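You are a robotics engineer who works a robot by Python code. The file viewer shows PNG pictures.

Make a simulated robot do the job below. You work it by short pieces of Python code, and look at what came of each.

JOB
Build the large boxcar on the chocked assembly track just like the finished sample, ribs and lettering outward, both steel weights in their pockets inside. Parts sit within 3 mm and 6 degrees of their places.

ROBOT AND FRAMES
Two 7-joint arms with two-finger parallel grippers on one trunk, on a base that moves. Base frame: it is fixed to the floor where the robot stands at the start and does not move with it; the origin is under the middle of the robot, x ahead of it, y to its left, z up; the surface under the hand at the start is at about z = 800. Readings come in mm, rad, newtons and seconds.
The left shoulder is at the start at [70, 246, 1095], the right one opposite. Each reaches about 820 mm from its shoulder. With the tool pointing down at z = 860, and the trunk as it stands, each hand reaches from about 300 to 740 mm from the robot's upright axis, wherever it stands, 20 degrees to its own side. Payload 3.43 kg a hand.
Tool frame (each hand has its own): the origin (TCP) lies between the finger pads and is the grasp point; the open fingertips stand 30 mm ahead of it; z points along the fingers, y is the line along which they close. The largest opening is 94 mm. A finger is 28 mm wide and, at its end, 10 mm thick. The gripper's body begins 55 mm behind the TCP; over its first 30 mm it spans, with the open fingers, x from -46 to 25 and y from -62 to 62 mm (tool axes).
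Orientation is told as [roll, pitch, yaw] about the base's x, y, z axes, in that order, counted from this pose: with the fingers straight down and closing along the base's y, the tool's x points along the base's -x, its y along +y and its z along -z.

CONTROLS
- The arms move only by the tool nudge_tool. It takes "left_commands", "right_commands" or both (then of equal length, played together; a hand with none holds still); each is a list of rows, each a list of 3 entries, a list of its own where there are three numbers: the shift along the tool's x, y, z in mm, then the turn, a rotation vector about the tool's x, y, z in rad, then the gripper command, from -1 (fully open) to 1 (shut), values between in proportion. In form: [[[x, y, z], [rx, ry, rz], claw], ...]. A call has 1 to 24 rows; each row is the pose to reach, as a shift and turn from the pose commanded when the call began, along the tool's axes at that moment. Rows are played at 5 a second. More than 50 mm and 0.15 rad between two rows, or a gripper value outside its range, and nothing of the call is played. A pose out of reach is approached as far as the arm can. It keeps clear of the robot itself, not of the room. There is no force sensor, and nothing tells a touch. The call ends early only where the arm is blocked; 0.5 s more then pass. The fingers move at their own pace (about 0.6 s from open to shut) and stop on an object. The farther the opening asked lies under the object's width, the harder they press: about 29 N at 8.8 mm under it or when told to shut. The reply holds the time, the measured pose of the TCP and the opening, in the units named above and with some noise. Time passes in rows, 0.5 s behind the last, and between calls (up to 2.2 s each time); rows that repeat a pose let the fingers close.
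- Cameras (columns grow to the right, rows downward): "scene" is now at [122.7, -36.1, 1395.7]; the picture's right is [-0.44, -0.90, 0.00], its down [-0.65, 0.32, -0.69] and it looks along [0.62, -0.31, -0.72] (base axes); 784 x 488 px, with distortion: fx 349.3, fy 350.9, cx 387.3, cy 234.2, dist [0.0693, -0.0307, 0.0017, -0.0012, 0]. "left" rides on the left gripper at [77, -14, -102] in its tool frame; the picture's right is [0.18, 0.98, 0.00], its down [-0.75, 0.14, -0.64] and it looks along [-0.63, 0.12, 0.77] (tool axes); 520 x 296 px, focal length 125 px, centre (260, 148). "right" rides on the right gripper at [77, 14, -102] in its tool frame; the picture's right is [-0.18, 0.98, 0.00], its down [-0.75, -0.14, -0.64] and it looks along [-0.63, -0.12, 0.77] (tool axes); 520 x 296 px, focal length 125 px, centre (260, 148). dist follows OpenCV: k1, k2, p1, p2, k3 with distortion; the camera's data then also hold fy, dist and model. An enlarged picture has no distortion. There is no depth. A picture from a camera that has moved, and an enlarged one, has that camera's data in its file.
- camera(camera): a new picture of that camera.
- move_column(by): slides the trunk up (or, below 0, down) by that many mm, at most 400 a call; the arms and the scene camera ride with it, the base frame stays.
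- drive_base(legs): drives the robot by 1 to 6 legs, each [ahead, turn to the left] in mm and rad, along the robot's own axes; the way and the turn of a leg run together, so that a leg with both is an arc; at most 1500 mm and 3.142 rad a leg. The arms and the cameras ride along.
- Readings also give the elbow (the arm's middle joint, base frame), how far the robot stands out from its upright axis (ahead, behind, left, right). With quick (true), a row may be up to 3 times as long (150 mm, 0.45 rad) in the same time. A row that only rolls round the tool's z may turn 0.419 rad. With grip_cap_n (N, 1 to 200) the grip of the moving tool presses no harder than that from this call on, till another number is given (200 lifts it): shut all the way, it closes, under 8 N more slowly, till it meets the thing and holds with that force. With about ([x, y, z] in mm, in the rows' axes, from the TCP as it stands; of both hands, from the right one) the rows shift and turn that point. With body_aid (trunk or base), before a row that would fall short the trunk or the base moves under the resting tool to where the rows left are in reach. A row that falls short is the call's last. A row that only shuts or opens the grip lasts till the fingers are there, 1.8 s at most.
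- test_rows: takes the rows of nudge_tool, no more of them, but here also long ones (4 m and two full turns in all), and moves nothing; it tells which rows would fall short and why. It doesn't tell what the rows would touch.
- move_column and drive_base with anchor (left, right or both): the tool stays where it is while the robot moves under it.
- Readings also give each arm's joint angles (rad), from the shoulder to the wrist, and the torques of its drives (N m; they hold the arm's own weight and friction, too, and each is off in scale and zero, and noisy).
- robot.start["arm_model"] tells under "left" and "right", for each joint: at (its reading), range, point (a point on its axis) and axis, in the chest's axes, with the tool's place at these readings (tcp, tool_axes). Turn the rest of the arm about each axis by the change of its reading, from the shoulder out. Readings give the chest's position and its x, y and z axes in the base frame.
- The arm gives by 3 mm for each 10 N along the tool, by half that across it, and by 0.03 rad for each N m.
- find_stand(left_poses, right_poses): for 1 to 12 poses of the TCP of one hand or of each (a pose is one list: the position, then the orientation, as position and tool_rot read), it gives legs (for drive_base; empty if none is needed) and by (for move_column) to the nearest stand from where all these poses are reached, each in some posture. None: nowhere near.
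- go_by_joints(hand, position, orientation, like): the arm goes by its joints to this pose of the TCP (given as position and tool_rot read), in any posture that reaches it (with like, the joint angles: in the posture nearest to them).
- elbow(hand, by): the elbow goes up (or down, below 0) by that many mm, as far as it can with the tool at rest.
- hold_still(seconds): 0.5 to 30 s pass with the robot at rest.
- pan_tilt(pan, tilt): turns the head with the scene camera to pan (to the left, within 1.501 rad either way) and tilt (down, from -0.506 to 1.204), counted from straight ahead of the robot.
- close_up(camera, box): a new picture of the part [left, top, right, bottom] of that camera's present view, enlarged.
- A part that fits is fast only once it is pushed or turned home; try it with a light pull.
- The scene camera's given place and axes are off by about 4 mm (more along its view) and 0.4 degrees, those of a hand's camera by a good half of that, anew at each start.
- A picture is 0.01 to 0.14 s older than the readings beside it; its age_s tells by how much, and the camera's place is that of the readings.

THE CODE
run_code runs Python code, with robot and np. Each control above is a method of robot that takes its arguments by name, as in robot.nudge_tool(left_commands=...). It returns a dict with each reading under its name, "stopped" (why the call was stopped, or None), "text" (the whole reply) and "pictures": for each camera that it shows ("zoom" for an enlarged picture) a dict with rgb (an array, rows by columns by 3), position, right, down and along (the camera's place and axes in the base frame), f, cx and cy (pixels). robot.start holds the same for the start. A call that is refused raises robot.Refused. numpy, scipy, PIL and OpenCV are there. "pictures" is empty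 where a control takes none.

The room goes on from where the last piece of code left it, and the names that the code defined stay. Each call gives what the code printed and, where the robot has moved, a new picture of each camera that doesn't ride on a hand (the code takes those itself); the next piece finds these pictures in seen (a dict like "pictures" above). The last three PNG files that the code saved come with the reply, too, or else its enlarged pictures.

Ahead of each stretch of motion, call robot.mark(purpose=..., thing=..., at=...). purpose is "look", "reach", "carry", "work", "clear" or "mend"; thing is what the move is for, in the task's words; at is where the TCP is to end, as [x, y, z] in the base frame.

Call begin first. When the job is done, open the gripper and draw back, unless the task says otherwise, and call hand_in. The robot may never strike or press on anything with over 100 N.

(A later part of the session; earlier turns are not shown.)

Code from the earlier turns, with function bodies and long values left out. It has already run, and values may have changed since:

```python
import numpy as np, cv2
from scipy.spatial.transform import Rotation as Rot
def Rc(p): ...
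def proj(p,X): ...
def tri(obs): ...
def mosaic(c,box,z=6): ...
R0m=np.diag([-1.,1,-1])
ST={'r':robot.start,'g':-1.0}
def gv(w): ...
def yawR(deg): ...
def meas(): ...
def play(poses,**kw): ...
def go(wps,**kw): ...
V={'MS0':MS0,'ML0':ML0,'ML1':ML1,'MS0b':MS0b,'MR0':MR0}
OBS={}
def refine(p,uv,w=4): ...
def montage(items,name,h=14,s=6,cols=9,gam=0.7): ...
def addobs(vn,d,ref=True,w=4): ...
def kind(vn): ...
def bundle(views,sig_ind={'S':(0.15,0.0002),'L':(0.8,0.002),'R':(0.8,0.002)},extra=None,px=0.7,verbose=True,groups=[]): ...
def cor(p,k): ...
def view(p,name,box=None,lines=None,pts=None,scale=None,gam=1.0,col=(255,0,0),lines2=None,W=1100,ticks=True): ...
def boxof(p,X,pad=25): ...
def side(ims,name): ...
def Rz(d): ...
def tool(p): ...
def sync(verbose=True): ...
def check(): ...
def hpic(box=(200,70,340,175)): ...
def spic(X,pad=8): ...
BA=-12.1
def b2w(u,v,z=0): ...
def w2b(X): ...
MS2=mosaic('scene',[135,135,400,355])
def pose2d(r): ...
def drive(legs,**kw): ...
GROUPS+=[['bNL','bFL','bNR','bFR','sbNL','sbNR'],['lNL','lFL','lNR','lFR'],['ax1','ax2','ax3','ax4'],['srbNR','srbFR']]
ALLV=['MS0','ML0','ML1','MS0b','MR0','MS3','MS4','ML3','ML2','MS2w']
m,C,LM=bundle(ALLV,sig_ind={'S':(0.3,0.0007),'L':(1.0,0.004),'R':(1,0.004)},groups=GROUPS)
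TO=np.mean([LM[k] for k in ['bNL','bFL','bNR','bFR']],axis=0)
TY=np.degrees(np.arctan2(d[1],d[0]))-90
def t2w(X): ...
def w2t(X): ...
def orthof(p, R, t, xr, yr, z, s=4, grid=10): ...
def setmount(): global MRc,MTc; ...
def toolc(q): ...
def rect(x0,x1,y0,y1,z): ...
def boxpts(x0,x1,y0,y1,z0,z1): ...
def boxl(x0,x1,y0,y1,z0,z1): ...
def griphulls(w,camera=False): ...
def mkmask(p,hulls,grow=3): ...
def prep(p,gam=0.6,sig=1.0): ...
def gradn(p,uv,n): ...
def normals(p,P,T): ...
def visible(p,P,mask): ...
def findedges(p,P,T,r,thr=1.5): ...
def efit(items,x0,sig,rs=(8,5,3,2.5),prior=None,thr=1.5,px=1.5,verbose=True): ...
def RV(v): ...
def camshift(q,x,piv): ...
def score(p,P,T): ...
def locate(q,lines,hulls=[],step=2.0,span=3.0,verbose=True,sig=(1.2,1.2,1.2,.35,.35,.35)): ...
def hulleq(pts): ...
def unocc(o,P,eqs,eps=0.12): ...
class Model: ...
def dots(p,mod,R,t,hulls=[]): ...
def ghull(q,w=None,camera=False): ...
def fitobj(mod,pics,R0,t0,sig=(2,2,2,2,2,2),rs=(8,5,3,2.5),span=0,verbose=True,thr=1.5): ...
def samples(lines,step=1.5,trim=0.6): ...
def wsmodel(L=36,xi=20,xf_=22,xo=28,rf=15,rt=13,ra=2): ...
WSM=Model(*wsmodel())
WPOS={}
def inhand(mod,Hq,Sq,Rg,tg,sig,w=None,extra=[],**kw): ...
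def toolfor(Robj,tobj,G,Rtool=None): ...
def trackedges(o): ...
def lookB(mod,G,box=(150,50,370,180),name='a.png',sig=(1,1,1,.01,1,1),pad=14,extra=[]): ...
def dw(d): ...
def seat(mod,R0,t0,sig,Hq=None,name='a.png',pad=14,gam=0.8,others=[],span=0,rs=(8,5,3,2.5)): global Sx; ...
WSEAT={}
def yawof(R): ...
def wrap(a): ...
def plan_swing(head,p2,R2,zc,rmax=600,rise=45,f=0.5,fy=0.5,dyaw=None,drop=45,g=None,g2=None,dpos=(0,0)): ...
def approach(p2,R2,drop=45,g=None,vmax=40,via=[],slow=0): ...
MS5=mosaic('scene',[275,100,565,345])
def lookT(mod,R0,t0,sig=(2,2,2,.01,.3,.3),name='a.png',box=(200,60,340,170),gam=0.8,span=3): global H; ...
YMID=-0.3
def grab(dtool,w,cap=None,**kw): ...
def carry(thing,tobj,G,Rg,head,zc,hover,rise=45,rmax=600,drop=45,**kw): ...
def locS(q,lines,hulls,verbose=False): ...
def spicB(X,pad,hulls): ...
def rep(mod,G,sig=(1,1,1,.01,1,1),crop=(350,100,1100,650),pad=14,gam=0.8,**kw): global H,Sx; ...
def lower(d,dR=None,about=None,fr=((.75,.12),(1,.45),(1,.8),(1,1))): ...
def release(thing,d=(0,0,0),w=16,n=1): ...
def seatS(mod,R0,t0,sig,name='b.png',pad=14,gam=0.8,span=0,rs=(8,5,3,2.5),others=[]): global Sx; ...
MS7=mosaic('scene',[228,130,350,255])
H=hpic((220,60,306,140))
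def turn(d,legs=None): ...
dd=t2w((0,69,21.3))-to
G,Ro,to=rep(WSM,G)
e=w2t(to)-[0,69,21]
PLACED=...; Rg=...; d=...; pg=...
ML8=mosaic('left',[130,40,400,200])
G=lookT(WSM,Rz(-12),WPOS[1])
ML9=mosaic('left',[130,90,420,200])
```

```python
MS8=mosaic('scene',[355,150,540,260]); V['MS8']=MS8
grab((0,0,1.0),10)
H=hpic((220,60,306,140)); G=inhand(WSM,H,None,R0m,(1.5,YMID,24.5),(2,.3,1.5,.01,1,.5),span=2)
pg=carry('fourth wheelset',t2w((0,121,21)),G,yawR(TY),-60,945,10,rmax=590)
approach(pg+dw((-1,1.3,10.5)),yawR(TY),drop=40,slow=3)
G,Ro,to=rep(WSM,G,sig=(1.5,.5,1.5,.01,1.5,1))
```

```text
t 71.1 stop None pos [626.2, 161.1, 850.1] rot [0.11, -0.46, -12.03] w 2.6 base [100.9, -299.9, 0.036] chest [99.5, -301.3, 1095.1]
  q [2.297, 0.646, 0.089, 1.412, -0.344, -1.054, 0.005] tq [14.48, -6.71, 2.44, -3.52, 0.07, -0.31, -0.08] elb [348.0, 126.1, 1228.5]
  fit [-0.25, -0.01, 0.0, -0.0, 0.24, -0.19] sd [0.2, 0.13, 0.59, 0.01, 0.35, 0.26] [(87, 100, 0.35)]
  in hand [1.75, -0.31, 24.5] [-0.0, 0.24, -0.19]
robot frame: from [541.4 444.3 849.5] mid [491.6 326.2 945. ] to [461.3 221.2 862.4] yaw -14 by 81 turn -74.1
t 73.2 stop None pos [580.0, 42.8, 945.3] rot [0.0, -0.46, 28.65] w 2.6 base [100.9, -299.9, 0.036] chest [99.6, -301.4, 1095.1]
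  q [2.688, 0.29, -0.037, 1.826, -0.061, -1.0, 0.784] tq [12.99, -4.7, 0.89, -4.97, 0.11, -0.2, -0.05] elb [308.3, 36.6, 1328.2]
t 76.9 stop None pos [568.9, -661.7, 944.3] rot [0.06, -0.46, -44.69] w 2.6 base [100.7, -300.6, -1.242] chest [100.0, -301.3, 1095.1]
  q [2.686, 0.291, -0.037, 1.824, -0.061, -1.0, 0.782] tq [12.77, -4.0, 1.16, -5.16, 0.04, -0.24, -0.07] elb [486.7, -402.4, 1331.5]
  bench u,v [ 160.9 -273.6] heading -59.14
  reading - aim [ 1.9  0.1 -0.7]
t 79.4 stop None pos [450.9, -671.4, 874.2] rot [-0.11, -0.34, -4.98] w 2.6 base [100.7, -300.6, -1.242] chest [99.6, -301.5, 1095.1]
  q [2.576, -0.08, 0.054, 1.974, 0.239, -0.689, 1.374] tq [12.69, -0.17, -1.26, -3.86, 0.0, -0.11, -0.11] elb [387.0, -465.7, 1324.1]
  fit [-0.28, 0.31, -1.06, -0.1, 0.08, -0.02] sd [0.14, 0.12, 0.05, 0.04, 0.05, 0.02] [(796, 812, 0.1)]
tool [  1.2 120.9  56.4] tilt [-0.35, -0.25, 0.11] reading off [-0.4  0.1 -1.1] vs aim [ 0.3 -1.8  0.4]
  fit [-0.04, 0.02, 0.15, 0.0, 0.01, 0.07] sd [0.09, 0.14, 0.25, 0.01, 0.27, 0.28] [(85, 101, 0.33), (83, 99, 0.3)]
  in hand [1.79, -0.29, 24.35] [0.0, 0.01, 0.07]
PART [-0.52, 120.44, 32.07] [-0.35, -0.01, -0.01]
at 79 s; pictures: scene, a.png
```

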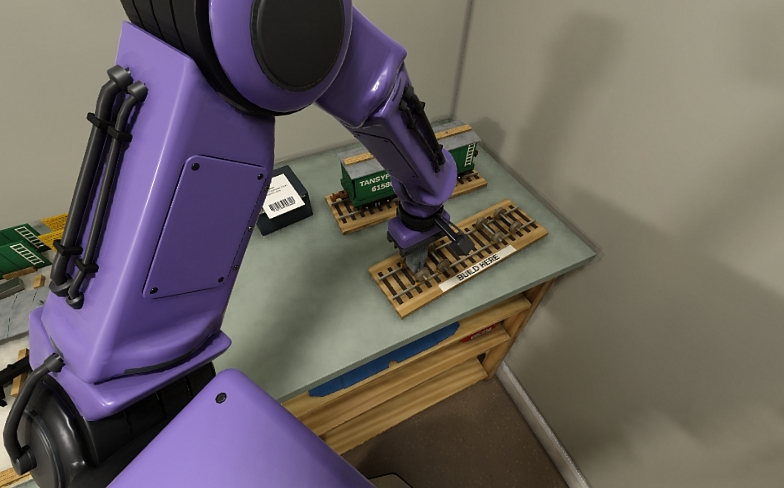

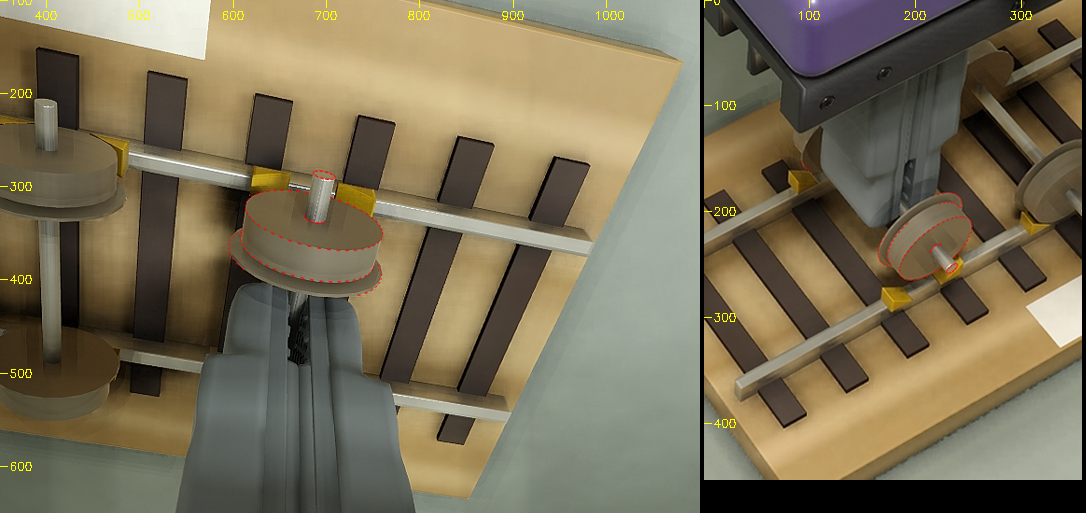

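```python
dd=t2w((0,121,21.3))-to; dd[:2]*=0.8
lower(dd)
G,Ro,to=rep(WSM,G)
# refresh the tray map with the new views
def autoobs(vn,q,keys,w=3,tol=2.2):
    d=np.array([np.array(refine(q,proj(q,LM[k])[0],5))-proj(q,LM[k])[0] for k in keys]); s=np.median(d,axis=0); n=0
    for k in keys:
        uv=proj(q,LM[k])[0]+s
        if not visible(q,LM[k][None],None)[0]: continue
        u=np.array(refine(q,uv,w))
        if 1e-6<np.linalg.norm(u-uv)<tol: OBS[(vn,k)]=tuple(u); n+=1
    print(vn,s,n)
keys=['rbFR','rbNR','rbFL','rbNL','trNL','pkNL','pkFR','pkFL','hdNL','hdFL','w1FL','w1FR','p2FR','p2FL','rimNL','rimFR','s2NL','s2NR','s2FL','s2FR','cpFR']
autoobs('MS5',cor(MS5,'S'),keys)
autoobs('MS2',cor(MS2,'S'),['rbFR','rbFL','trNR','trNL','pkFR','pkFL','hdFR','hdFL','w1FL','w1FR','w1NR','p2FR','p2FL','cpFR','rfFL','s2NL','s2NR','s2FL','s2FR'])
montage(addobs('ML5',dict(rbFL=(1240,588),rbNL=(1284,569),trNL=(1311,609),w1FL=(834,100),p2FL=(62,170))),'c.png')
ALLV+=['MS5','MS2','ML5']
m,C2,LM2=bundle(ALLV,sig_ind={'S':(0.5,0.001),'L':(1.0,0.004),'R':(1,0.004)},groups=GROUPS)
print([(k,(LM2[k]-LM[k]).round(1).tolist()) for k in ['bNL','bFR','trNL','trNR','hdNL']])
ims=[]
for k in ['MS2','MS5','ML5']:
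    q=C2[k]; ims.append(view(q,None,boxof(q,[b2w(680,66,828)+boxpts(-50,50,-50,50,-15,15)],0),W=800,gam=0.45))
side(ims,'b.png')
```

```text
t 80.5 stop None pos [449.9, -672.0, 862.2] rot [-0.17, -0.4, -4.93] w 2.6 base [100.7, -300.6, -1.242] chest [99.7, -301.6, 1095.1]
  q [2.548, -0.084, 0.054, 1.972, 0.234, -0.658, 1.363] tq [11.93, -0.2, -0.55, -3.86, 0.23, -0.18, -0.03] elb [391.3, -471.1, 1318.7]
  fit [-0.22, 0.6, -0.29, -0.02, -0.03, 0.09] sd [0.13, 0.1, 0.04, 0.03, 0.05, 0.02] [(755, 773, 0.11)]
tool [  0.9 121.4  45.4] tilt [-0.33, -0.27, 0.09] reading off [-0.2  0.6 -0.3] vs aim [-0.4 -1.6  0.1]
  fit [0.07, 0.02, -0.21, 0.0, 0.06, -0.02] sd [0.09, 0.15, 0.27, 0.01, 0.29, 0.3] [(80, 101, 0.38), (79, 99, 0.33)]
  in hand [1.72, -0.27, 24.56] [0.0, 0.06, -0.02]
PART [-0.67, 120.99, 20.81] [-0.33, 0.03, -0.05]
MS5 [ 2.4 -2.4] 20
MS2 [-0.3 -0.1] 19
S mount [4.86, 2.1, -2.32] [-0.377, -0.099, -0.052] sd [0.68, 1.21, 1.42] [0.052, 0.066, 0.07]
L mount [0.54, 0.85, -1.37] [-0.11, 0.004, 0.181] sd [0.74, 1.1, 1.41] [0.112, 0.112, 0.118]
MS0 [-0.03, -0.06, 0.09] [-0.005, -0.008, 0.01] rms 0.46 []
ML0 [0.39, 0.44, -0.81] [0.021, -0.071, 0.031] rms 0.47 []
ML1 [-0.35, -0.45, 0.38] [-0.011, 0.026, 0.009] rms 0.36 []
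MS0b [-0.0, -0.12, 0.01] [-0.013, -0.002, 0.011] rms 0.30 []
MR0 [0.18, 0.0, 0.45] [0.087, -0.067, -0.061] rms 0.36 []
MS3 [0.05, 0.07, 0.06] [-0.001, -0.001, -0.01] rms 0.53 []
MS4 [0.2, -0.02, -0.1] [0.007, -0.014, -0.003] rms 0.29 []
ML3 [0.31, 0.26, 0.18] [-0.059, -0.033, 0.081] rms 0.27 []
ML2 [-0.55, -0.12, -0.64] [-0.086, 0.047, 0.131] rms 0.38 []
MS2w [-0.01, 0.0, -0.01] [0.001, 0.003, -0.0] rms 0.01 []
MS5 [-0.07, 0.2, -0.12] [0.011, 0.029, -0.002] rms 0.34 []
MS2 [-0.02, -0.01, 0.06] [-0.009, -0.009, -0.007] rms 0.20 []
ML5 [0.4, 0.19, 0.64] [-0.006, 0.036, -0.03] rms 0.39 []
[('bNL', [0.4, 0.2, -0.2]), ('bFR', [0.4, 0.0, -0.2]), ('trNL', [0.4, 0.2, 0.1]), ('trNR', [0.4, 0.3, 0.1]), ('hdNL', [0.4, 0.3, 0.2])]
at 80 s; pictures: scene, a.png, c.png
```

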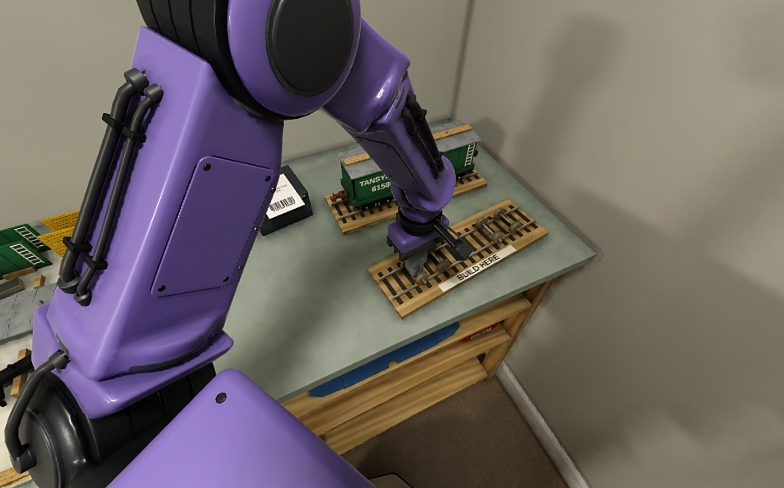

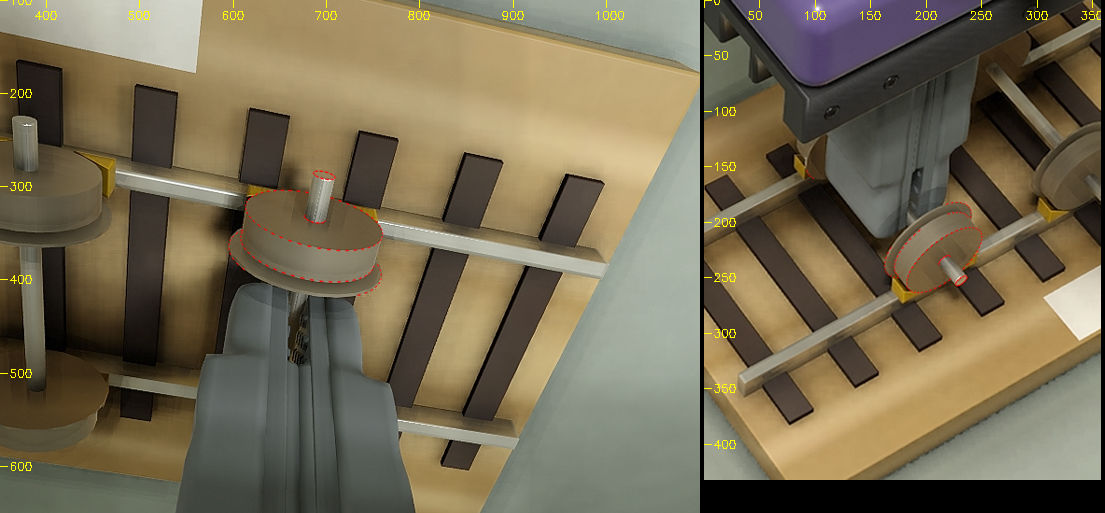

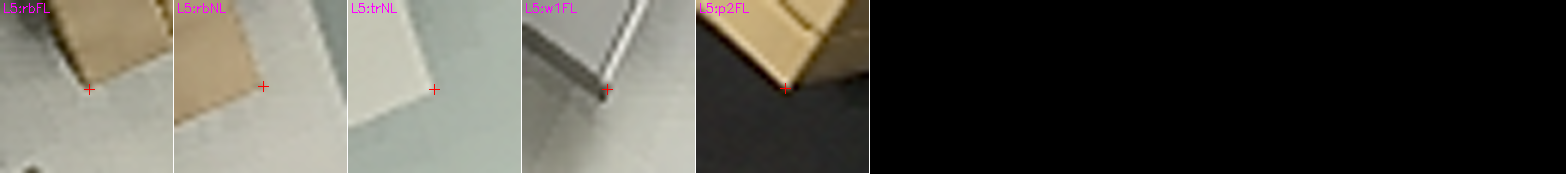

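```python
C=C2; LM=LM2; MM=m.copy(); setmount()
dT=np.mean([LM[k] for k in ['bNL','bFL','bNR','bFR']],axis=0)-TO; TO=TO+dT; PLACED=[h+dT for h in PLACED]
d_=LM['bNL']+LM['bFL']-LM['bNR']-LM['bFR']; TY=np.degrees(np.arctan2(d_[1],d_[0]))-90; print(TO,TY)
for k in C:
    if kind(k)=='L': C[k]['t'],C[k]['R']=toolc(C[k])
for k,w in dict(ML0=94,ML1=40,ML2=3,ML3=3,ML5=20.6).items(): C[k]['w']=w
ims=[]
for k in ['MS2','MS5','ML5']:
    q=C[k]; ims.append(view(q,None,boxof(q,[b2w(680,66,828)+boxpts(-48,48,-48,48,-10,10)],0),W=640,gam=0.45))
side(ims,'b.png'); print([i.shape for i in ims])
view(cor(MS7,'S'),'c.png',(250,400,500,580),W=800,gam=0.45);
```

```text
[ 439.9 -792.9  816.7] -4.975700653409859
[(512, 585, 3), (512, 600, 3), (512, 475, 3)]
at 80 s; pictures: b.png, c.png
```

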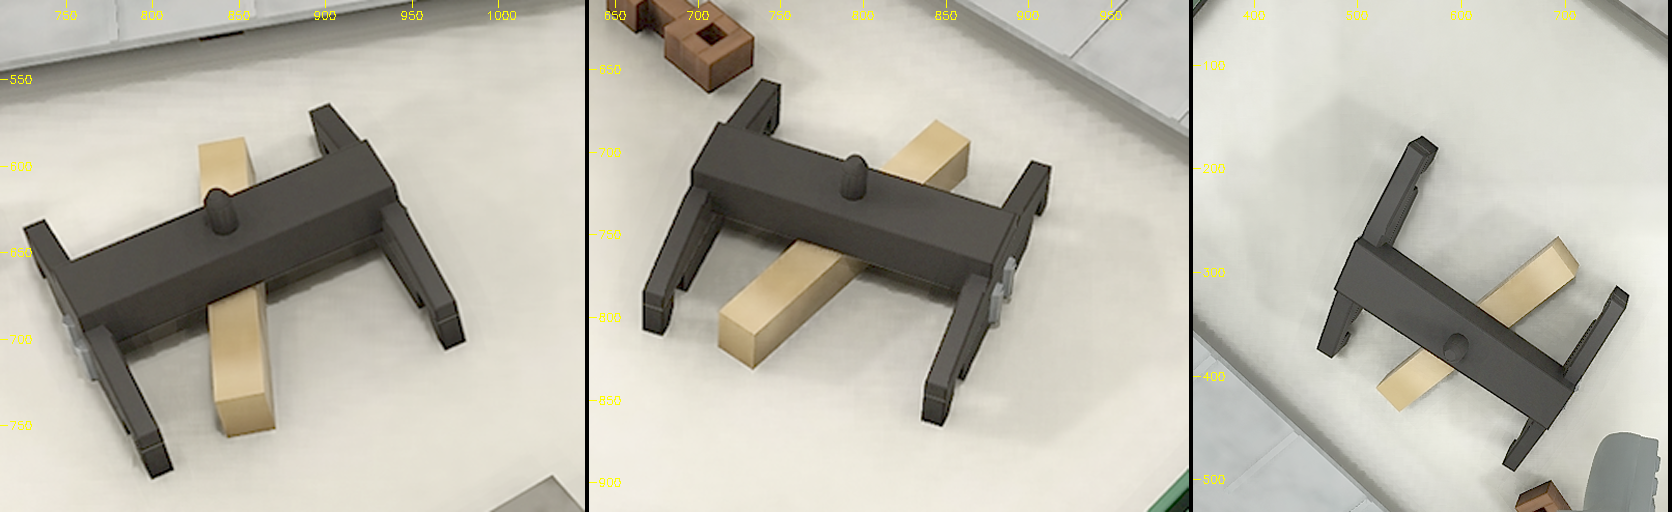

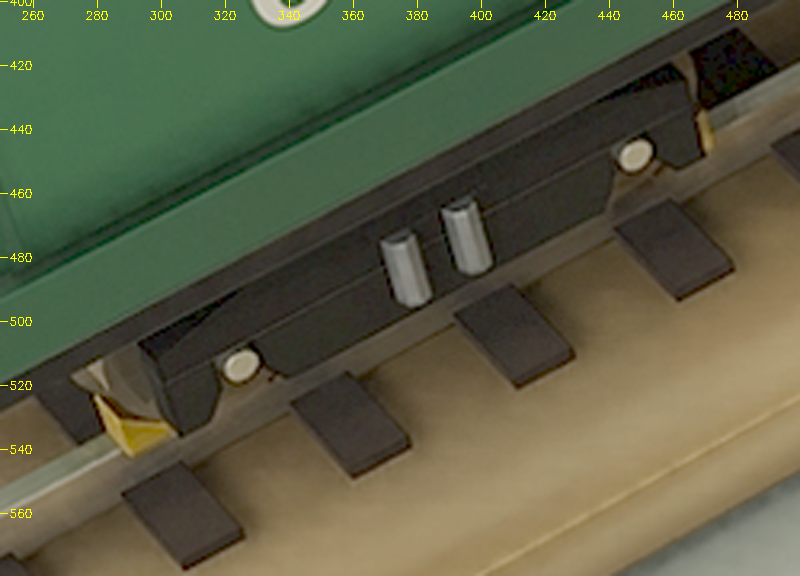

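```python
f1=lambda X,Y:(750+(X-66)/1.732,550+(Y-79)/1.732); f2=lambda X,Y:(650+(X-615)/1.652,650+(Y-70)/1.652); f3=lambda X,Y:(400+(X-1255)/1.035,100+(Y-65)/1.035)
D=dict(bFL=((63,263),(720,123),(1548,428)),bNL=((83,319),(693,177),(1574,389)),bFR=((365,141),(1016,213),(1335,288)),bNR=((395,189),(994,269),(1357,241)),
 nlo=((134,437),(643,289),None),nli=((157,428),(665,295),None),nlob=((153,477),(643,329),None),nri=((436,306),(923,381),(1425,153)),nro=((457,298),(947,386),(1410,143)),nrob=((465,341),(943,425),None),
 flo=((25,228),(761,79),(1514,470)),fli=((44,221),(780,84),(1504,463)),fri=((310,110),(1030,162),(1331,357)),fro=((328,104),(1051,167),(1318,347)),kp=((215,189),(856,156),None),
 bbNR=((383,232),(975,285),None),fNRtop=((383,207),(968,277),None))
Q={}
for k,(a,b,c_) in D.items():
    X,e=tri([(C['MS2'],f1(*a)),(C['MS5'],f2(*b))]+([(C['ML5'],f3(*c_))] if c_ else [])); Q[k]=X; print(k,X,e)
o=np.mean([Q[k] for k in ['bFL','bNL','bFR','bNR']],axis=0); d_=Q['bFL']+Q['bNL']-Q['bFR']-Q['bNR']; a=np.degrees(np.arctan2(d_[1],d_[0])); print(o,a)
for k in Q: print(k,(Q[k]-o)@Rz(a))
```

```text
bFL [684.1 -32.6 839. ] [1.09, 0.28, 1.25]
bNL [670.4 -33.3 834.9] [0.44, 0.34, 0.62]
bFR [ 693.8 -100.   835.8] [0.24, 0.26, 0.12]
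bNR [ 679.2 -101.9  833.3] [0.06, 0.08, 0.07]
nlo [644.5 -35.3 824.3] [0.04, 0.04]
nli [645.8 -40.1 823.5] [0.13, 0.13]
nlob [643.1 -36.1 812.6] [0.05, 0.05]
nri [ 649.6 -100.3  826.4] [0.24, 0.2, 0.16]
nro [ 651.  -104.9  825.4] [0.39, 0.34, 0.51]
nrob [ 652.1 -104.7  810.9] [0.25, 0.25]
flo [712.6 -28.3 824.6] [0.39, 0.18, 0.23]
fli [713.3 -32.5 824.1] [0.38, 0.37, 0.31]
fri [719.6 -92.8 824.6] [0.2, 0.37, 0.3]
fro [720.3 -97.2 824.1] [0.11, 0.18, 0.14]
kp [681.8 -66.8 847.7] [0.18, 0.18]
bbNR [682.1 -97.  820.7] [1.12, 1.12]
fNRtop [674.6 -98.1 833.7] [0.28, 0.28]
[681.9 -67.  835.7] 97.75485279425273
bFL [33.7 -6.9  3.2]
bNL [34.9  6.9 -0.8]
bFR [-34.4  -7.4   0. ]
bNR [-34.3   7.4  -2.4]
nlo [ 36.4  32.8 -11.4]
nli [ 31.5  32.2 -12.3]
nlob [ 35.8  34.3 -23.1]
nri [-28.7  36.5  -9.4]
nro [-33.4  35.8 -10.4]
nrob [-33.4  34.6 -24.9]
flo [ 34.1 -35.6 -11.1]
fli [ 29.9 -35.8 -11.6]
fri [-30.7 -33.9 -11.1]
fro [-35.2 -34.  -11.7]
kp [ 0.2  0.  12. ]
bbNR [-29.8   3.8 -15. ]
fNRtop [-29.8  11.5  -2. ]
at 80 s; pictures: none, as the robot has not moved
```

```python
def truckmodel(bx=35,by=7.2,bz=12,xi=30,ly=35,ze=11.5,zb=24,zf=1.5,yf=11):
    ln=boxl(-bx,bx,-by,by,-bz,0); so=[boxpts(-bx,bx,-by,by,-bz,0)]
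    for s in (-1,1):
        prof=[(-ly,-zb),(-ly,-ze),(-yf,-zf),(yf,-zf),(ly,-ze),(ly,-zb)]
        for x in (s*xi,s*bx):
            ln.append([(x,y,z) for y,z in prof]); ln.append([(x,-20,-zb),(x,20,-zb)])
            for t in (-1,1): ln.append([(x,t*ly,-zb),(x,t*(ly-3),-zb)])
        for y,z in [prof[0],prof[1],prof[4],prof[5]]: ln.append([(s*xi,y,z),(s*bx,y,z)])
        so.append([(x,y,z) for x in (s*xi,s*bx) for y,z in prof])
    so.append(boxpts(-2.5,2.5,-2.5,2.5,0,11))
    return ln,so
def fitdims(fn,dims,sigd,pics,R0,t0,sigp=(2,2,2,.3,.3,2),rs=(5,3,2.5),step=1.2):
    M=Model(*fn(*dims),step); items=[]
    counts=[len(samples([l],step)[0]) for l in M.lines]
    # keep sample positions as fractions of the segments
    def fracs(lines):
        out=[]
        for i,l in enumerate(lines):
            l=np.array(l,float)
            for j in range(len(l)-1):
                L=np.linalg.norm(l[j+1]-l[j]); n=1 if len(l)>8 else max(1,int((L-1.2)/step)+1)
                for a in ([0.5] if n==1 else np.linspace(0.6/L,1-0.6/L,n)): out.append((i,j,a))
        return out
    fr=fracs(M.lines); off=np.r_[0,np.cumsum([len(l) for l in M.lines])]
    ia=np.array([off[i]+j for i,j,a in fr]); al=np.array([a for i,j,a in fr])[:,None]
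    def geo(d):
        A=np.vstack([np.array(l,float) for l in fn(*d)[0]]); T=A[ia+1]-A[ia]
        return A[ia]+T*al,T/np.linalg.norm(T,axis=1)[:,None]
    P0,_=geo(dims)
    for p,hulls in pics:
        prep(p); v=unocc((np.array(p['position'])-t0)@R0,P0,M.eqs)
        def f(x,p=p,v=v):
            P,T=geo(x[6:]); R=R0@RV(x[3:6]); return p,P[v]@R.T+t0+R0@x[:3],T[v]@R.T
        items.append((f,mkmask(p,hulls,3)))
    x=efit(items,np.r_[np.zeros(6),dims],np.r_[sigp,sigd],rs=rs)
    return R0@RV(x[3:6]),t0+R0@x[:3],x[6:]
C['MS8']=cor(MS8,'S')
RA,tA,dm=fitdims(truckmodel,[35,7.2,12,30,35,11.5,24,1.5,11],[1,1,1,1,1,1,1,1,2],[(C[k],[]) for k in ['MS2','MS5','ML5']],Rz(97.7),o)
TM=Model(*truckmodel(*dm)); print(tA,np.degrees(Rot.from_matrix(RA).as_euler('xyz')))
kp,e=tri([(C['MS2'],(265,723)),(C['MS5'],(408,471))]); print(kp,e)
RB,tB=fitobj(TM,[(C['MS2'],[]),(C['MS5'],ghull(C['ML5'],20.6,True)),(C['ML0'],ghull(C['ML0'],94))],Rz(84),np.r_[kp[:2],tA[2]],sig=(3,3,1,.5,.5,5),rs=(10,8,5,3,2.5),span=2)
print(tB,np.degrees(Rot.from_matrix(RB).as_euler('xyz')))
side([view(C[k],None,boxof(C[k],TM.hulls(R,t),8),dots(C[k],TM,R,t),W=480,gam=0.5) for k,R,t in [('MS5',RA,tA),('ML5',RA,tA),('MS2',RB,tB),('MS5',RB,tB)]],'a.png')
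```

```text
fit [0.5, -0.34, 0.6, 0.3, -0.08, -1.48, 34.91, 7.98, 12.05, 30.05, 34.91, 11.68, 24.81, 1.64, 6.79] sd [0.03, 0.09, 0.13, 0.17, 0.09, 0.05, 0.03, 0.04, 0.15, 0.04, 0.1, 0.15, 0.2, 0.5, 1.46] [(433, 569, 0.34), (418, 563, 0.34), (380, 509, 0.29)]
[682.2 -66.4 836.3] [ 0.3 -0.1 96.2]
[716.6 121.2 849.2] [0.26, 0.26]
  fit [1.41, -1.78, 0.13, 0.39, 0.05, -3.76] sd [0.07, 0.13, 0.15, 0.14, 0.09, 0.07] [(436, 553, 0.37), (320, 453, 0.4), (449, 555, 0.34)]
[718.5 122.4 836.5] [ 0.4  0.1 80.2]
at 80 s; pictures: a.png
```

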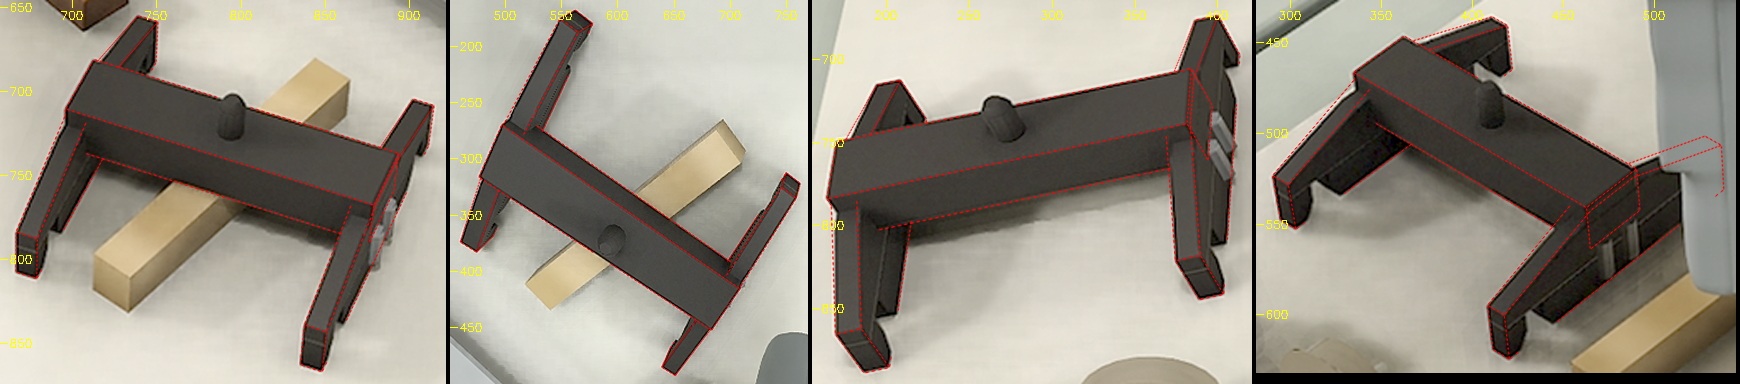

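```python
c7=cor(MS7,'S'); 
sa=(LM['ax1']+LM['ax2'])/2+b2w(36,0); Rs,ts=fitobj(Model([l for l in TM.lines if (l[:,0]<-34).all() and (l[:,2]<-10).any()],TM.solids),[(c7,[]),(C['MS3'],[]),(C['MS4'],[])],Rz(BA),sa+[0,0,18.5],sig=(.2,.5,2,.1,.1,.1),rs=(5,3,2.5),thr=0.8)
print('sample truck top above axle',ts[2]-sa[2])
view(c7,'c.png',(250,400,500,580),dots(c7,TM,Rs,ts),W=600,gam=0.45)
release('fourth wheelset',(0.5,0,0.3))
pg=tA+[0,0,21]; Rg=yawR(96.2)
w1,d=plan_swing(1,pg,Rg,945,rise=50,g=gv(30),rmax=590)
robot.mark(purpose='reach',thing='first truck frame',at=pg.tolist())
go(w1,blend=0.8)
WSEAT[121]=seatS(WSM,Rz(TY),t2w((0,121,21)),(2,2,.5,.01,2,2)); PLACED+=WSM.hulls(*WSEAT[121])
```

```text
fit [-0.02, 0.06, -0.61, -0.02, 0.0, 0.01] sd [0.18, 0.17, 0.19, 0.09, 0.1, 0.09] [(64, 136, 0.56), (75, 136, 0.46), (72, 136, 0.49)]
sample truck top above axle 17.8907493378224
t 81.1 stop None pos [450.7, -672.4, 862.5] rot [-0.17, -0.4, -4.93] w 16.5 base [100.7, -300.6, -1.242] chest [99.6, -301.5, 1095.1]
  q [2.545, -0.084, 0.052, 1.969, 0.234, -0.658, 1.361] tq [12.76, 0.59, -1.39, -3.88, 0.02, -0.16, -0.08] elb [389.5, -474.2, 1318.2]
robot frame: from [462.9 214.5 862.4] mid [494.6 278.7 945. ] to [526.4 342.8 857.3] yaw 66 by 41 turn 60.1
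t 83.1 stop None pos [520.7, -681.2, 946.1] rot [-0.57, 0.0, 15.58] w 29.9 base [100.7, -300.6, -1.242] chest [99.5, -301.4, 1095.0]
  q [2.669, -0.03, -0.103, 1.841, 0.353, -0.96, 1.623] tq [13.25, -1.83, -1.51, -4.92, 0.13, -0.26, -0.03] elb [401.4, -439.8, 1337.4]
  fit [-0.68, 0.24, -0.12, -0.0, 0.08, -0.02] sd [0.26, 0.23, 0.46, 0.01, 0.21, 0.18] [(175, 221, 0.3)]
SEAT [-0.68, 121.24, 20.88] [-0.0, 0.08, -0.02]
at 83 s; pictures: scene, c.png, b.png
```

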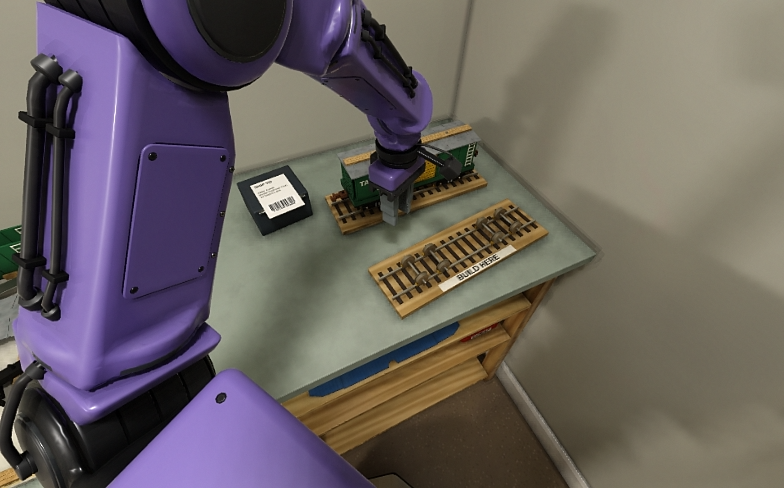

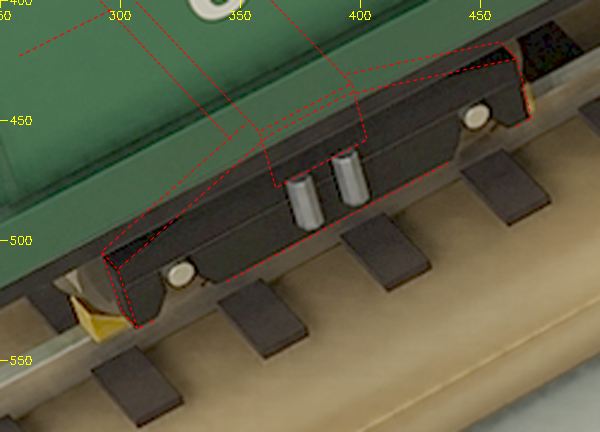

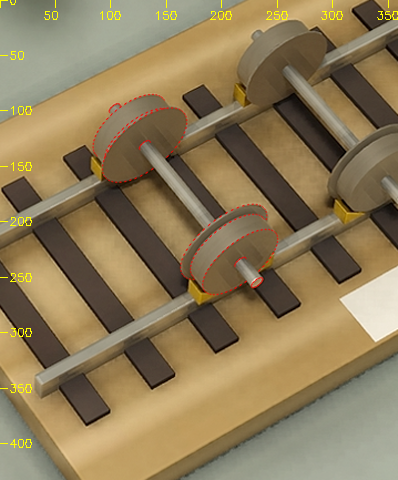

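```python
turn(d)
approach(pg+b2w(-1,0.5,0.5),Rg,g=gv(30),slow=3)
G=lookT(TM,RA,tA,sig=(2,2,2,.3,.3,.5),box=(190,50,350,170),gam=0.6)
```

```text
t 86.2 stop None pos [644.1, -137.9, 945.6] rot [-0.46, -0.11, 74.26] w 29.9 base [101.0, -304.5, -0.218] chest [99.6, -301.8, 1095.0]
  q [2.665, -0.03, -0.101, 1.838, 0.354, -0.96, 1.623] tq [12.43, -1.73, -1.68, -5.45, 0.03, -0.23, -0.04] elb [375.5, -114.8, 1340.3]
  bench u,v [ 160.7 -274.2] heading -0.27
  reading - aim [ 1.5 -2.4  0.6]
t 88.4 stop None pos [682.0, -66.2, 858.2] rot [-0.63, -0.11, 96.09] w 29.9 base [101.0, -304.5, -0.218] chest [99.6, -301.4, 1095.0]
  q [2.377, 0.058, -0.251, 1.686, 0.414, -0.81, 1.73] tq [15.36, -2.59, -2.27, -4.24, 0.03, -0.11, -0.12] elb [442.4, -99.6, 1281.1]
  fit [0.78, 0.12, -1.14, -0.27, -0.12, -0.02] sd [0.06, 0.03, 0.15, 0.16, 0.13, 0.07] [(281, 433, 0.34)]
part in tool [-1.66, 0.38, 22.08] yaw off -0.02 tool vs aim [ 1.  -1.6 -0.6] [-0.69, -0.11, 96.14]
at 88 s; pictures: scene, a.png
```

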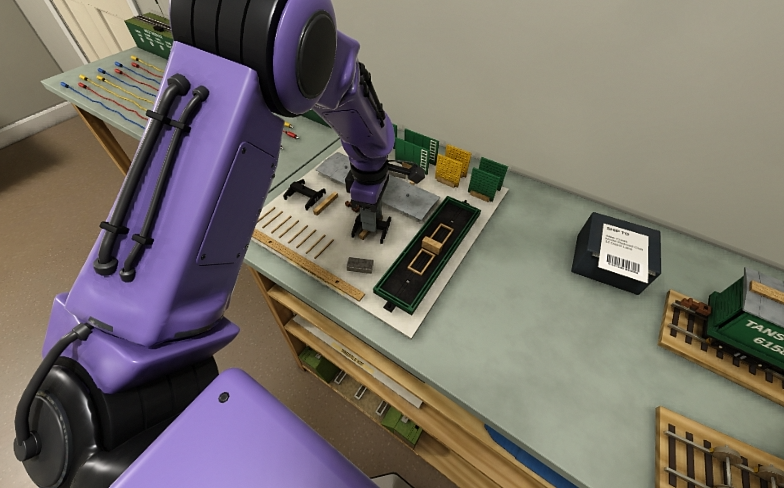

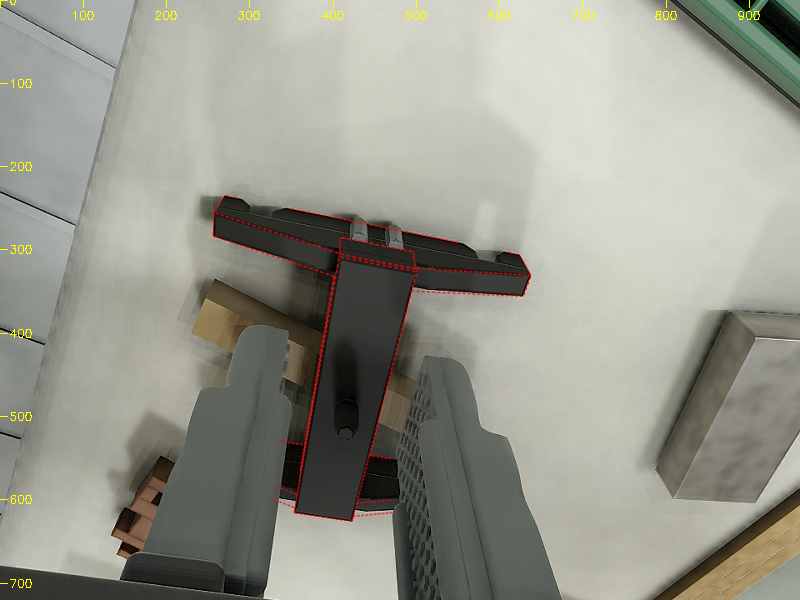

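```python
def turn(d,legs=None):
    r=drive(legs or [[0,np.radians(d)]])
    print('  reading - aim',np.array(r['left_position'])-ST['cp'])
    ST['cp'],ST['cR']=meas(); return r
def grab(dtool,w,R=None,cap=None,**kw):
    p=ST['cp']+ST['cR']@np.array(dtool,float); R=ST['cR'] if R is None else R
    if cap: kw['grip_cap_n']=cap
    return play([(p,R,gv(w)),(p,R,1.0)],**kw)
ST['cR']=meas()[1]
grab((-0.8,0.5,1.0),24,R=Rg)
H=hpic((190,50,350,170)); G=inhand(TM,H,None,R0m,(-0.8,YMID,21),(2,.5,1.5,1,1,.5),span=2)
pg=carry('first truck frame',t2w((0,-95,39)),G,yawR(TY),-76,960,10,rmax=590)
approach(pg+dw((-0.7,1.0,22)),yawR(TY),drop=30,slow=3)
G,Ro,to=rep(TM,G,sig=(1.5,.5,1.5,1,1,1),gam=0.6)
```

```text
t 89.2 stop None pos [680.6, -67.2, 858.3] rot [0.0, 0.0, 96.14] w 14.9 base [101.0, -304.5, -0.218] chest [99.3, -301.6, 1095.0]
  q [2.372, 0.063, -0.251, 1.677, 0.417, -0.829, 1.733] tq [13.67, -3.14, -2.18, -4.26, 0.18, -0.21, -0.08] elb [444.4, -98.3, 1284.1]
  fit [0.45, 0.26, -1.0, 0.4, -0.21, 0.05] sd [0.08, 0.05, 0.19, 0.21, 0.17, 0.09] [(178, 269, 0.41)]
  in hand [-1.25, -0.04, 22.0] [0.4, -0.21, 0.05]
robot frame: from [516.9 356.2 856.8] mid [506.  303.4 960. ] to [596.5 311.5 877.7] yaw 109 by -26 turn -75.7
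t 90.5 stop None pos [659.0, -113.6, 961.3] rot [0.11, 0.46, 83.54] w 14.9 base [101.0, -304.5, -0.218] chest [99.5, -301.5, 1095.0]
  q [2.648, -0.024, -0.178, 1.766, 0.422, -1.051, 1.724] tq [13.83, -1.41, -1.7, -5.85, 0.14, -0.24, -0.12] elb [381.3, -113.5, 1338.0]
t 94.3 stop None pos [422.8, -795.3, 961.2] rot [0.23, 0.23, 8.31] w 14.9 base [100.2, -299.4, -1.532] chest [99.9, -301.5, 1095.0]
  q [2.648, -0.024, -0.176, 1.763, 0.424, -1.056, 1.728] tq [13.43, -1.63, -1.89, -5.6, 0.04, -0.2, -0.09] elb [351.8, -523.8, 1337.4]
  bench u,v [ 160.9 -273.9] heading -75.61
  reading - aim [-0.4 -0.5  1.2]
t 96.0 stop None pos [429.8, -886.5, 899.4] rot [0.0, 0.0, -4.98] w 14.9 base [100.2, -299.4, -1.532] chest [99.7, -301.6, 1095.0]
  q [2.271, 0.044, -0.12, 1.318, 0.382, -1.119, 1.59] tq [17.0, -1.57, -1.57, -6.1, 0.02, -0.13, -0.11] elb [374.2, -599.8, 1258.8]
  fit [0.08, 0.67, 0.15, -0.02, -0.0, 0.03] sd [0.17, 0.11, 0.05, 0.03, 0.05, 0.01] [(1168, 1210, 0.11)]
tool [ -2.3 -94.3  83.2] tilt [-0.13, 0.05, 0.03] reading off [0.1 0.6 0.2] vs aim [-0.4 -0.3  0.2]
  fit [0.1, -0.01, -0.24, 0.27, 0.06, -0.04] sd [0.06, 0.06, 0.11, 0.21, 0.12, 0.09] [(158, 269, 0.53), (250, 358, 0.4)]
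  in hand [-1.36, -0.04, 22.24] [0.27, 0.06, -0.04]
PART [-0.97, -94.41, 60.98] [0.54, -0.1, 0.04]
at 96 s; pictures: scene, a.png
```

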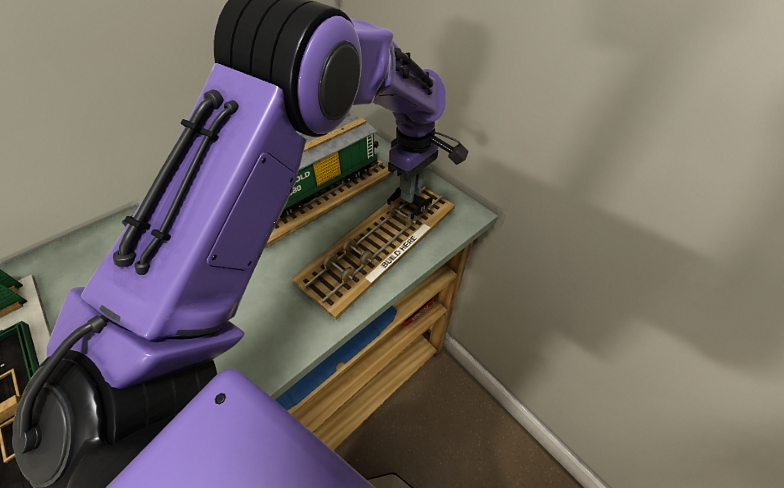

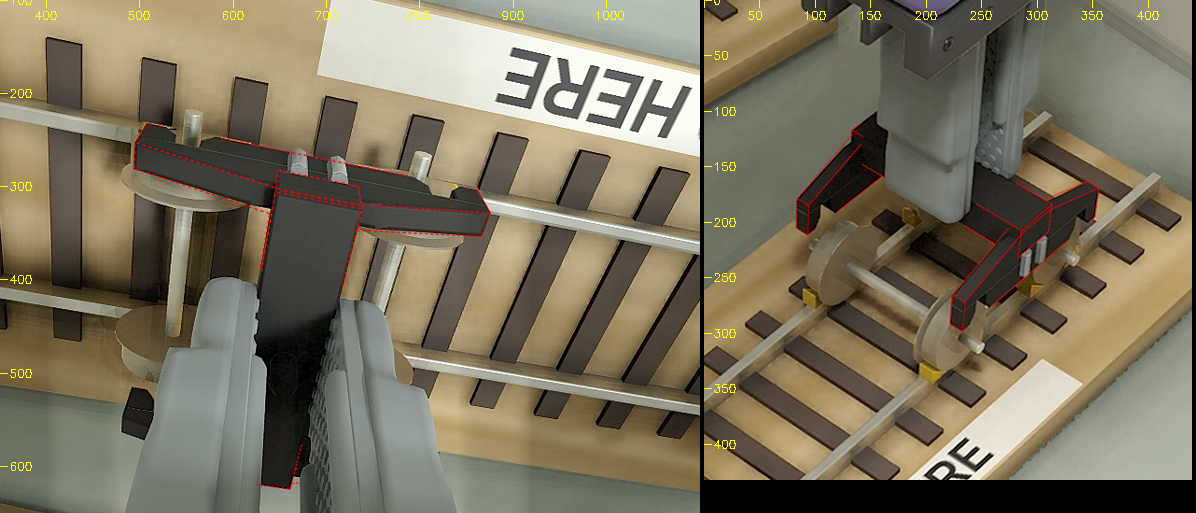

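```python
dd=t2w((-0.2,-95.2,39.4))-to; dd[:2]*=0.85
lower(dd,fr=((.8,.08),(1,.3),(1,.6),(1,.82),(1,.95),(1,1)))
G,Ro,to=rep(TM,G,gam=0.6,sig=(1,.5,1,1,1,1))
```

```text
t 97.5 stop None pos [431.2, -888.5, 878.0] rot [0.0, 0.0, -4.98] w 14.9 base [100.2, -299.4, -1.532] chest [99.6, -301.5, 1095.0]
  q [2.224, 0.047, -0.12, 1.307, 0.375, -1.075, 1.571] tq [16.74, -1.71, -1.65, -5.42, -0.02, -0.06, -0.13] elb [376.2, -606.1, 1245.4]
  fit [0.11, 0.77, -0.02, -0.04, 0.0, 0.03] sd [0.13, 0.09, 0.04, 0.03, 0.05, 0.01] [(1102, 1130, 0.11)]
tool [ -0.7 -95.1  61.2] tilt [-0.12, 0.08, 0.04] reading off [ 0.1  0.7 -0. ] vs aim [ 0.6 -0.5 -0.2]
  fit [-0.03, 0.01, 0.06, -0.09, -0.01, -0.05] sd [0.06, 0.05, 0.12, 0.19, 0.14, 0.09] [(172, 269, 0.47), (250, 357, 0.45)]
  in hand [-1.32, -0.04, 22.18] [-0.09, -0.01, -0.05]
PART [0.63, -95.14, 39.04] [0.46, -0.09, -0.0]
at 98 s; pictures: scene, a.png
```

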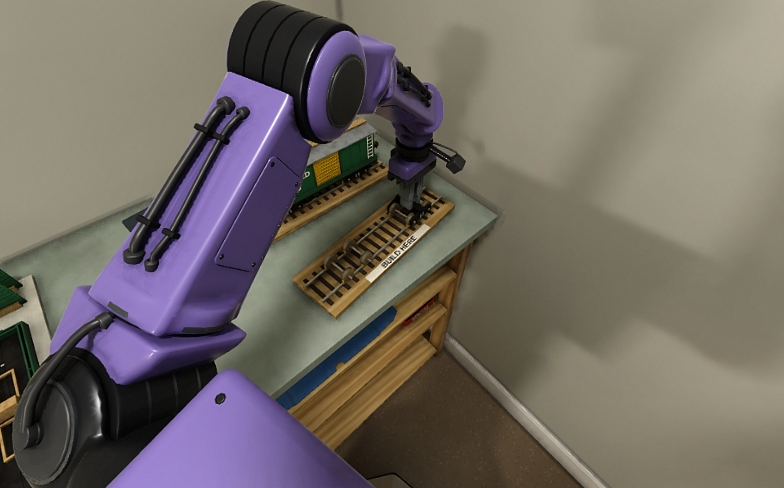

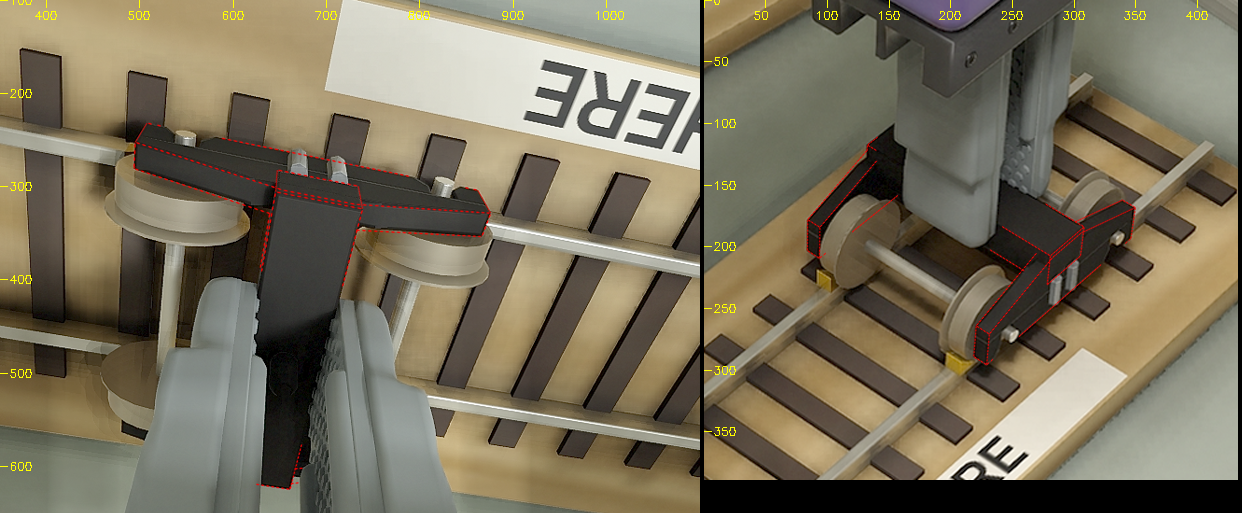

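```python
release('first truck frame',(-0.5,0,0),w=26)
pg=tB+[0,0,20.5]; Rg=yawR(80.2)
w1,d=plan_swing(6,pg,Rg,960,rise=45,g=gv(30),rmax=595)
robot.mark(purpose='reach',thing='second truck frame',at=pg.tolist())
go(w1,blend=0.8)
TSEAT={}; TSEAT[-95]=seatS(TM,Rz(TY),t2w((0,-95,39)),(2,2,.7,1,1,2),gam=0.6,others=WSM.hulls(*WSEAT[-69])[1:]); PLACED+=TM.hulls(*TSEAT[-95])
turn(d)
approach(pg+b2w(-1,0.5,0.3),Rg,g=gv(30),slow=3)
G=lookT(TM,RB,tB,sig=(2,2,2,.3,.3,.5),box=(130,30,390,180),gam=0.6)
```

```text
t 98.8 stop None pos [430.6, -885.7, 877.6] rot [-0.11, 0.0, -4.98] w 25.8 base [100.2, -299.4, -1.532] chest [99.6, -301.4, 1095.0]
  q [2.225, 0.045, -0.12, 1.312, 0.374, -1.07, 1.569] tq [17.89, -1.93, -1.58, -5.82, 0.05, -0.27, -0.05] elb [372.4, -608.5, 1247.8]
robot frame: from [598.6 306.2 878.1] mid [492.3 334.1 960. ] to [570.3 487.2 857. ] yaw 83 by 4 turn 81.6
t 100.6 stop None pos [453.9, -778.3, 960.3] rot [0.11, -0.06, -3.32] w 29.7 base [100.2, -299.4, -1.532] chest [99.7, -301.6, 1095.0]
  q [2.684, 0.049, -0.213, 1.81, 0.337, -1.025, 1.492] tq [12.21, -3.56, -1.3, -5.72, 0.09, -0.28, -0.03] elb [374.8, -514.8, 1340.7]
  fit [0.24, -0.04, -0.05, 0.49, 0.01, 0.16] sd [0.33, 0.46, 0.56, 0.26, 0.22, 0.21] [(311, 454, 0.47)]
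SEAT [0.24, -95.04, 38.95] [0.49, 0.01, 0.16]
t 104.6 stop None pos [625.9, -27.0, 959.5] rot [0.0, 0.11, 77.98] w 29.7 base [100.8, -299.7, -0.114] chest [99.7, -301.5, 1095.0]
  q [2.684, 0.051, -0.215, 1.812, 0.34, -1.023, 1.494] tq [13.14, -3.5, -1.73, -5.16, 0.0, -0.12, -0.13] elb [350.2, -60.8, 1342.2]
  bench u,v [ 160.7 -273.9] heading 5.36
  reading - aim [-1.7  0.5 -0.5]
t 106.9 stop None pos [718.6, 122.4, 858.2] rot [-0.17, 0.11, 80.1] w 29.7 base [100.7, -299.7, -0.116] chest [99.7, -301.4, 1095.0]
  q [2.157, 0.379, -0.276, 1.164, 0.339, -1.108, 1.33] tq [16.0, -5.08, -1.02, -6.05, 0.08, -0.12, -0.11] elb [446.8, 20.0, 1217.0]
  fit [0.08, 0.57, -0.58, -0.21, -0.2, -0.16] sd [0.06, 0.03, 0.14, 0.15, 0.13, 0.06] [(297, 430, 0.25)]
part in tool [-0.53, 0.81, 21.38] yaw off -0.16 tool vs aim [ 1.  -1.1  0. ] [-0.04, 0.16, 80.06]
at 107 s; pictures: scene, b.png, a.png
```

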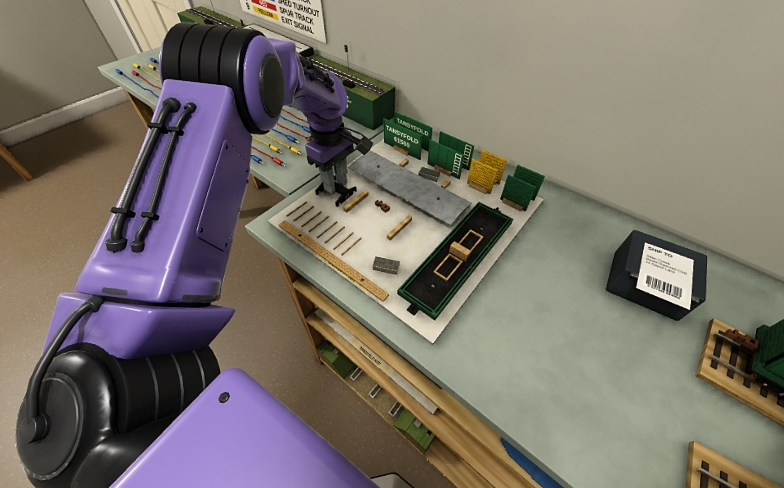

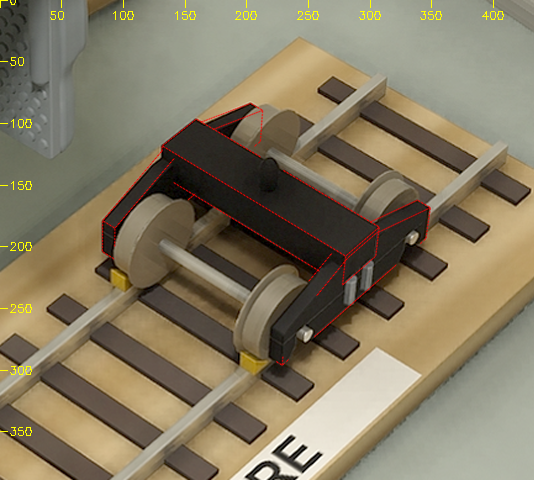

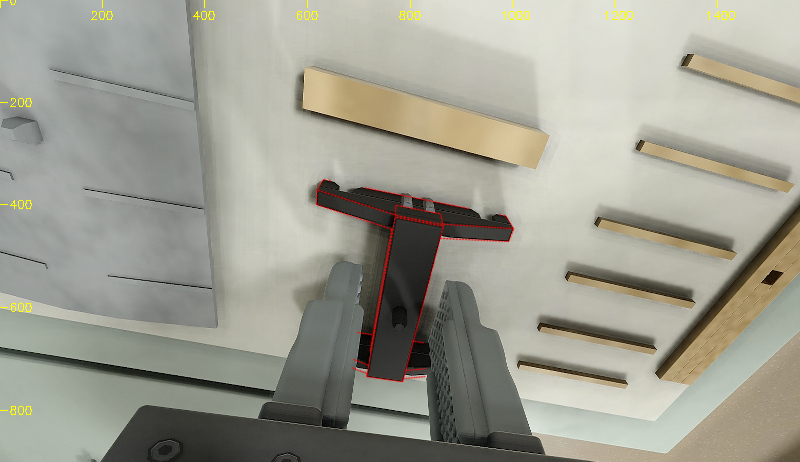

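```python
grab((0,0.8,0.5),24,R=Rg)
H=hpic((190,50,350,170)); G=inhand(TM,H,None,R0m,(-0.5,0,21),(2,.5,1.5,1,1,.5),span=2)
ML10=mosaic('left',[0,0,220,200],z=4); V['ML10']=ML10; view(ML10,'b.png',W=1000,gam=0.8)
MS9=mosaic('scene',[340,110,550,345]); V['MS9']=MS9
```

```text
t 107.9 stop None pos [718.2, 122.0, 857.8] rot [-0.17, 0.0, 80.1] w 14.9 base [100.8, -299.7, -0.116] chest [99.7, -301.3, 1095.0]
  q [2.159, 0.379, -0.276, 1.168, 0.337, -1.105, 1.33] tq [16.17, -5.23, -1.21, -5.78, 0.05, -0.23, -0.07] elb [445.9, 19.3, 1221.0]
  fit [0.54, -0.04, 0.03, 0.19, -0.44, -0.01] sd [0.07, 0.05, 0.18, 0.21, 0.16, 0.09] [(166, 267, 0.23)]
  in hand [-1.04, -0.04, 20.97] [0.19, -0.44, -0.01]
at 108 s; pictures: scene, b.png
```

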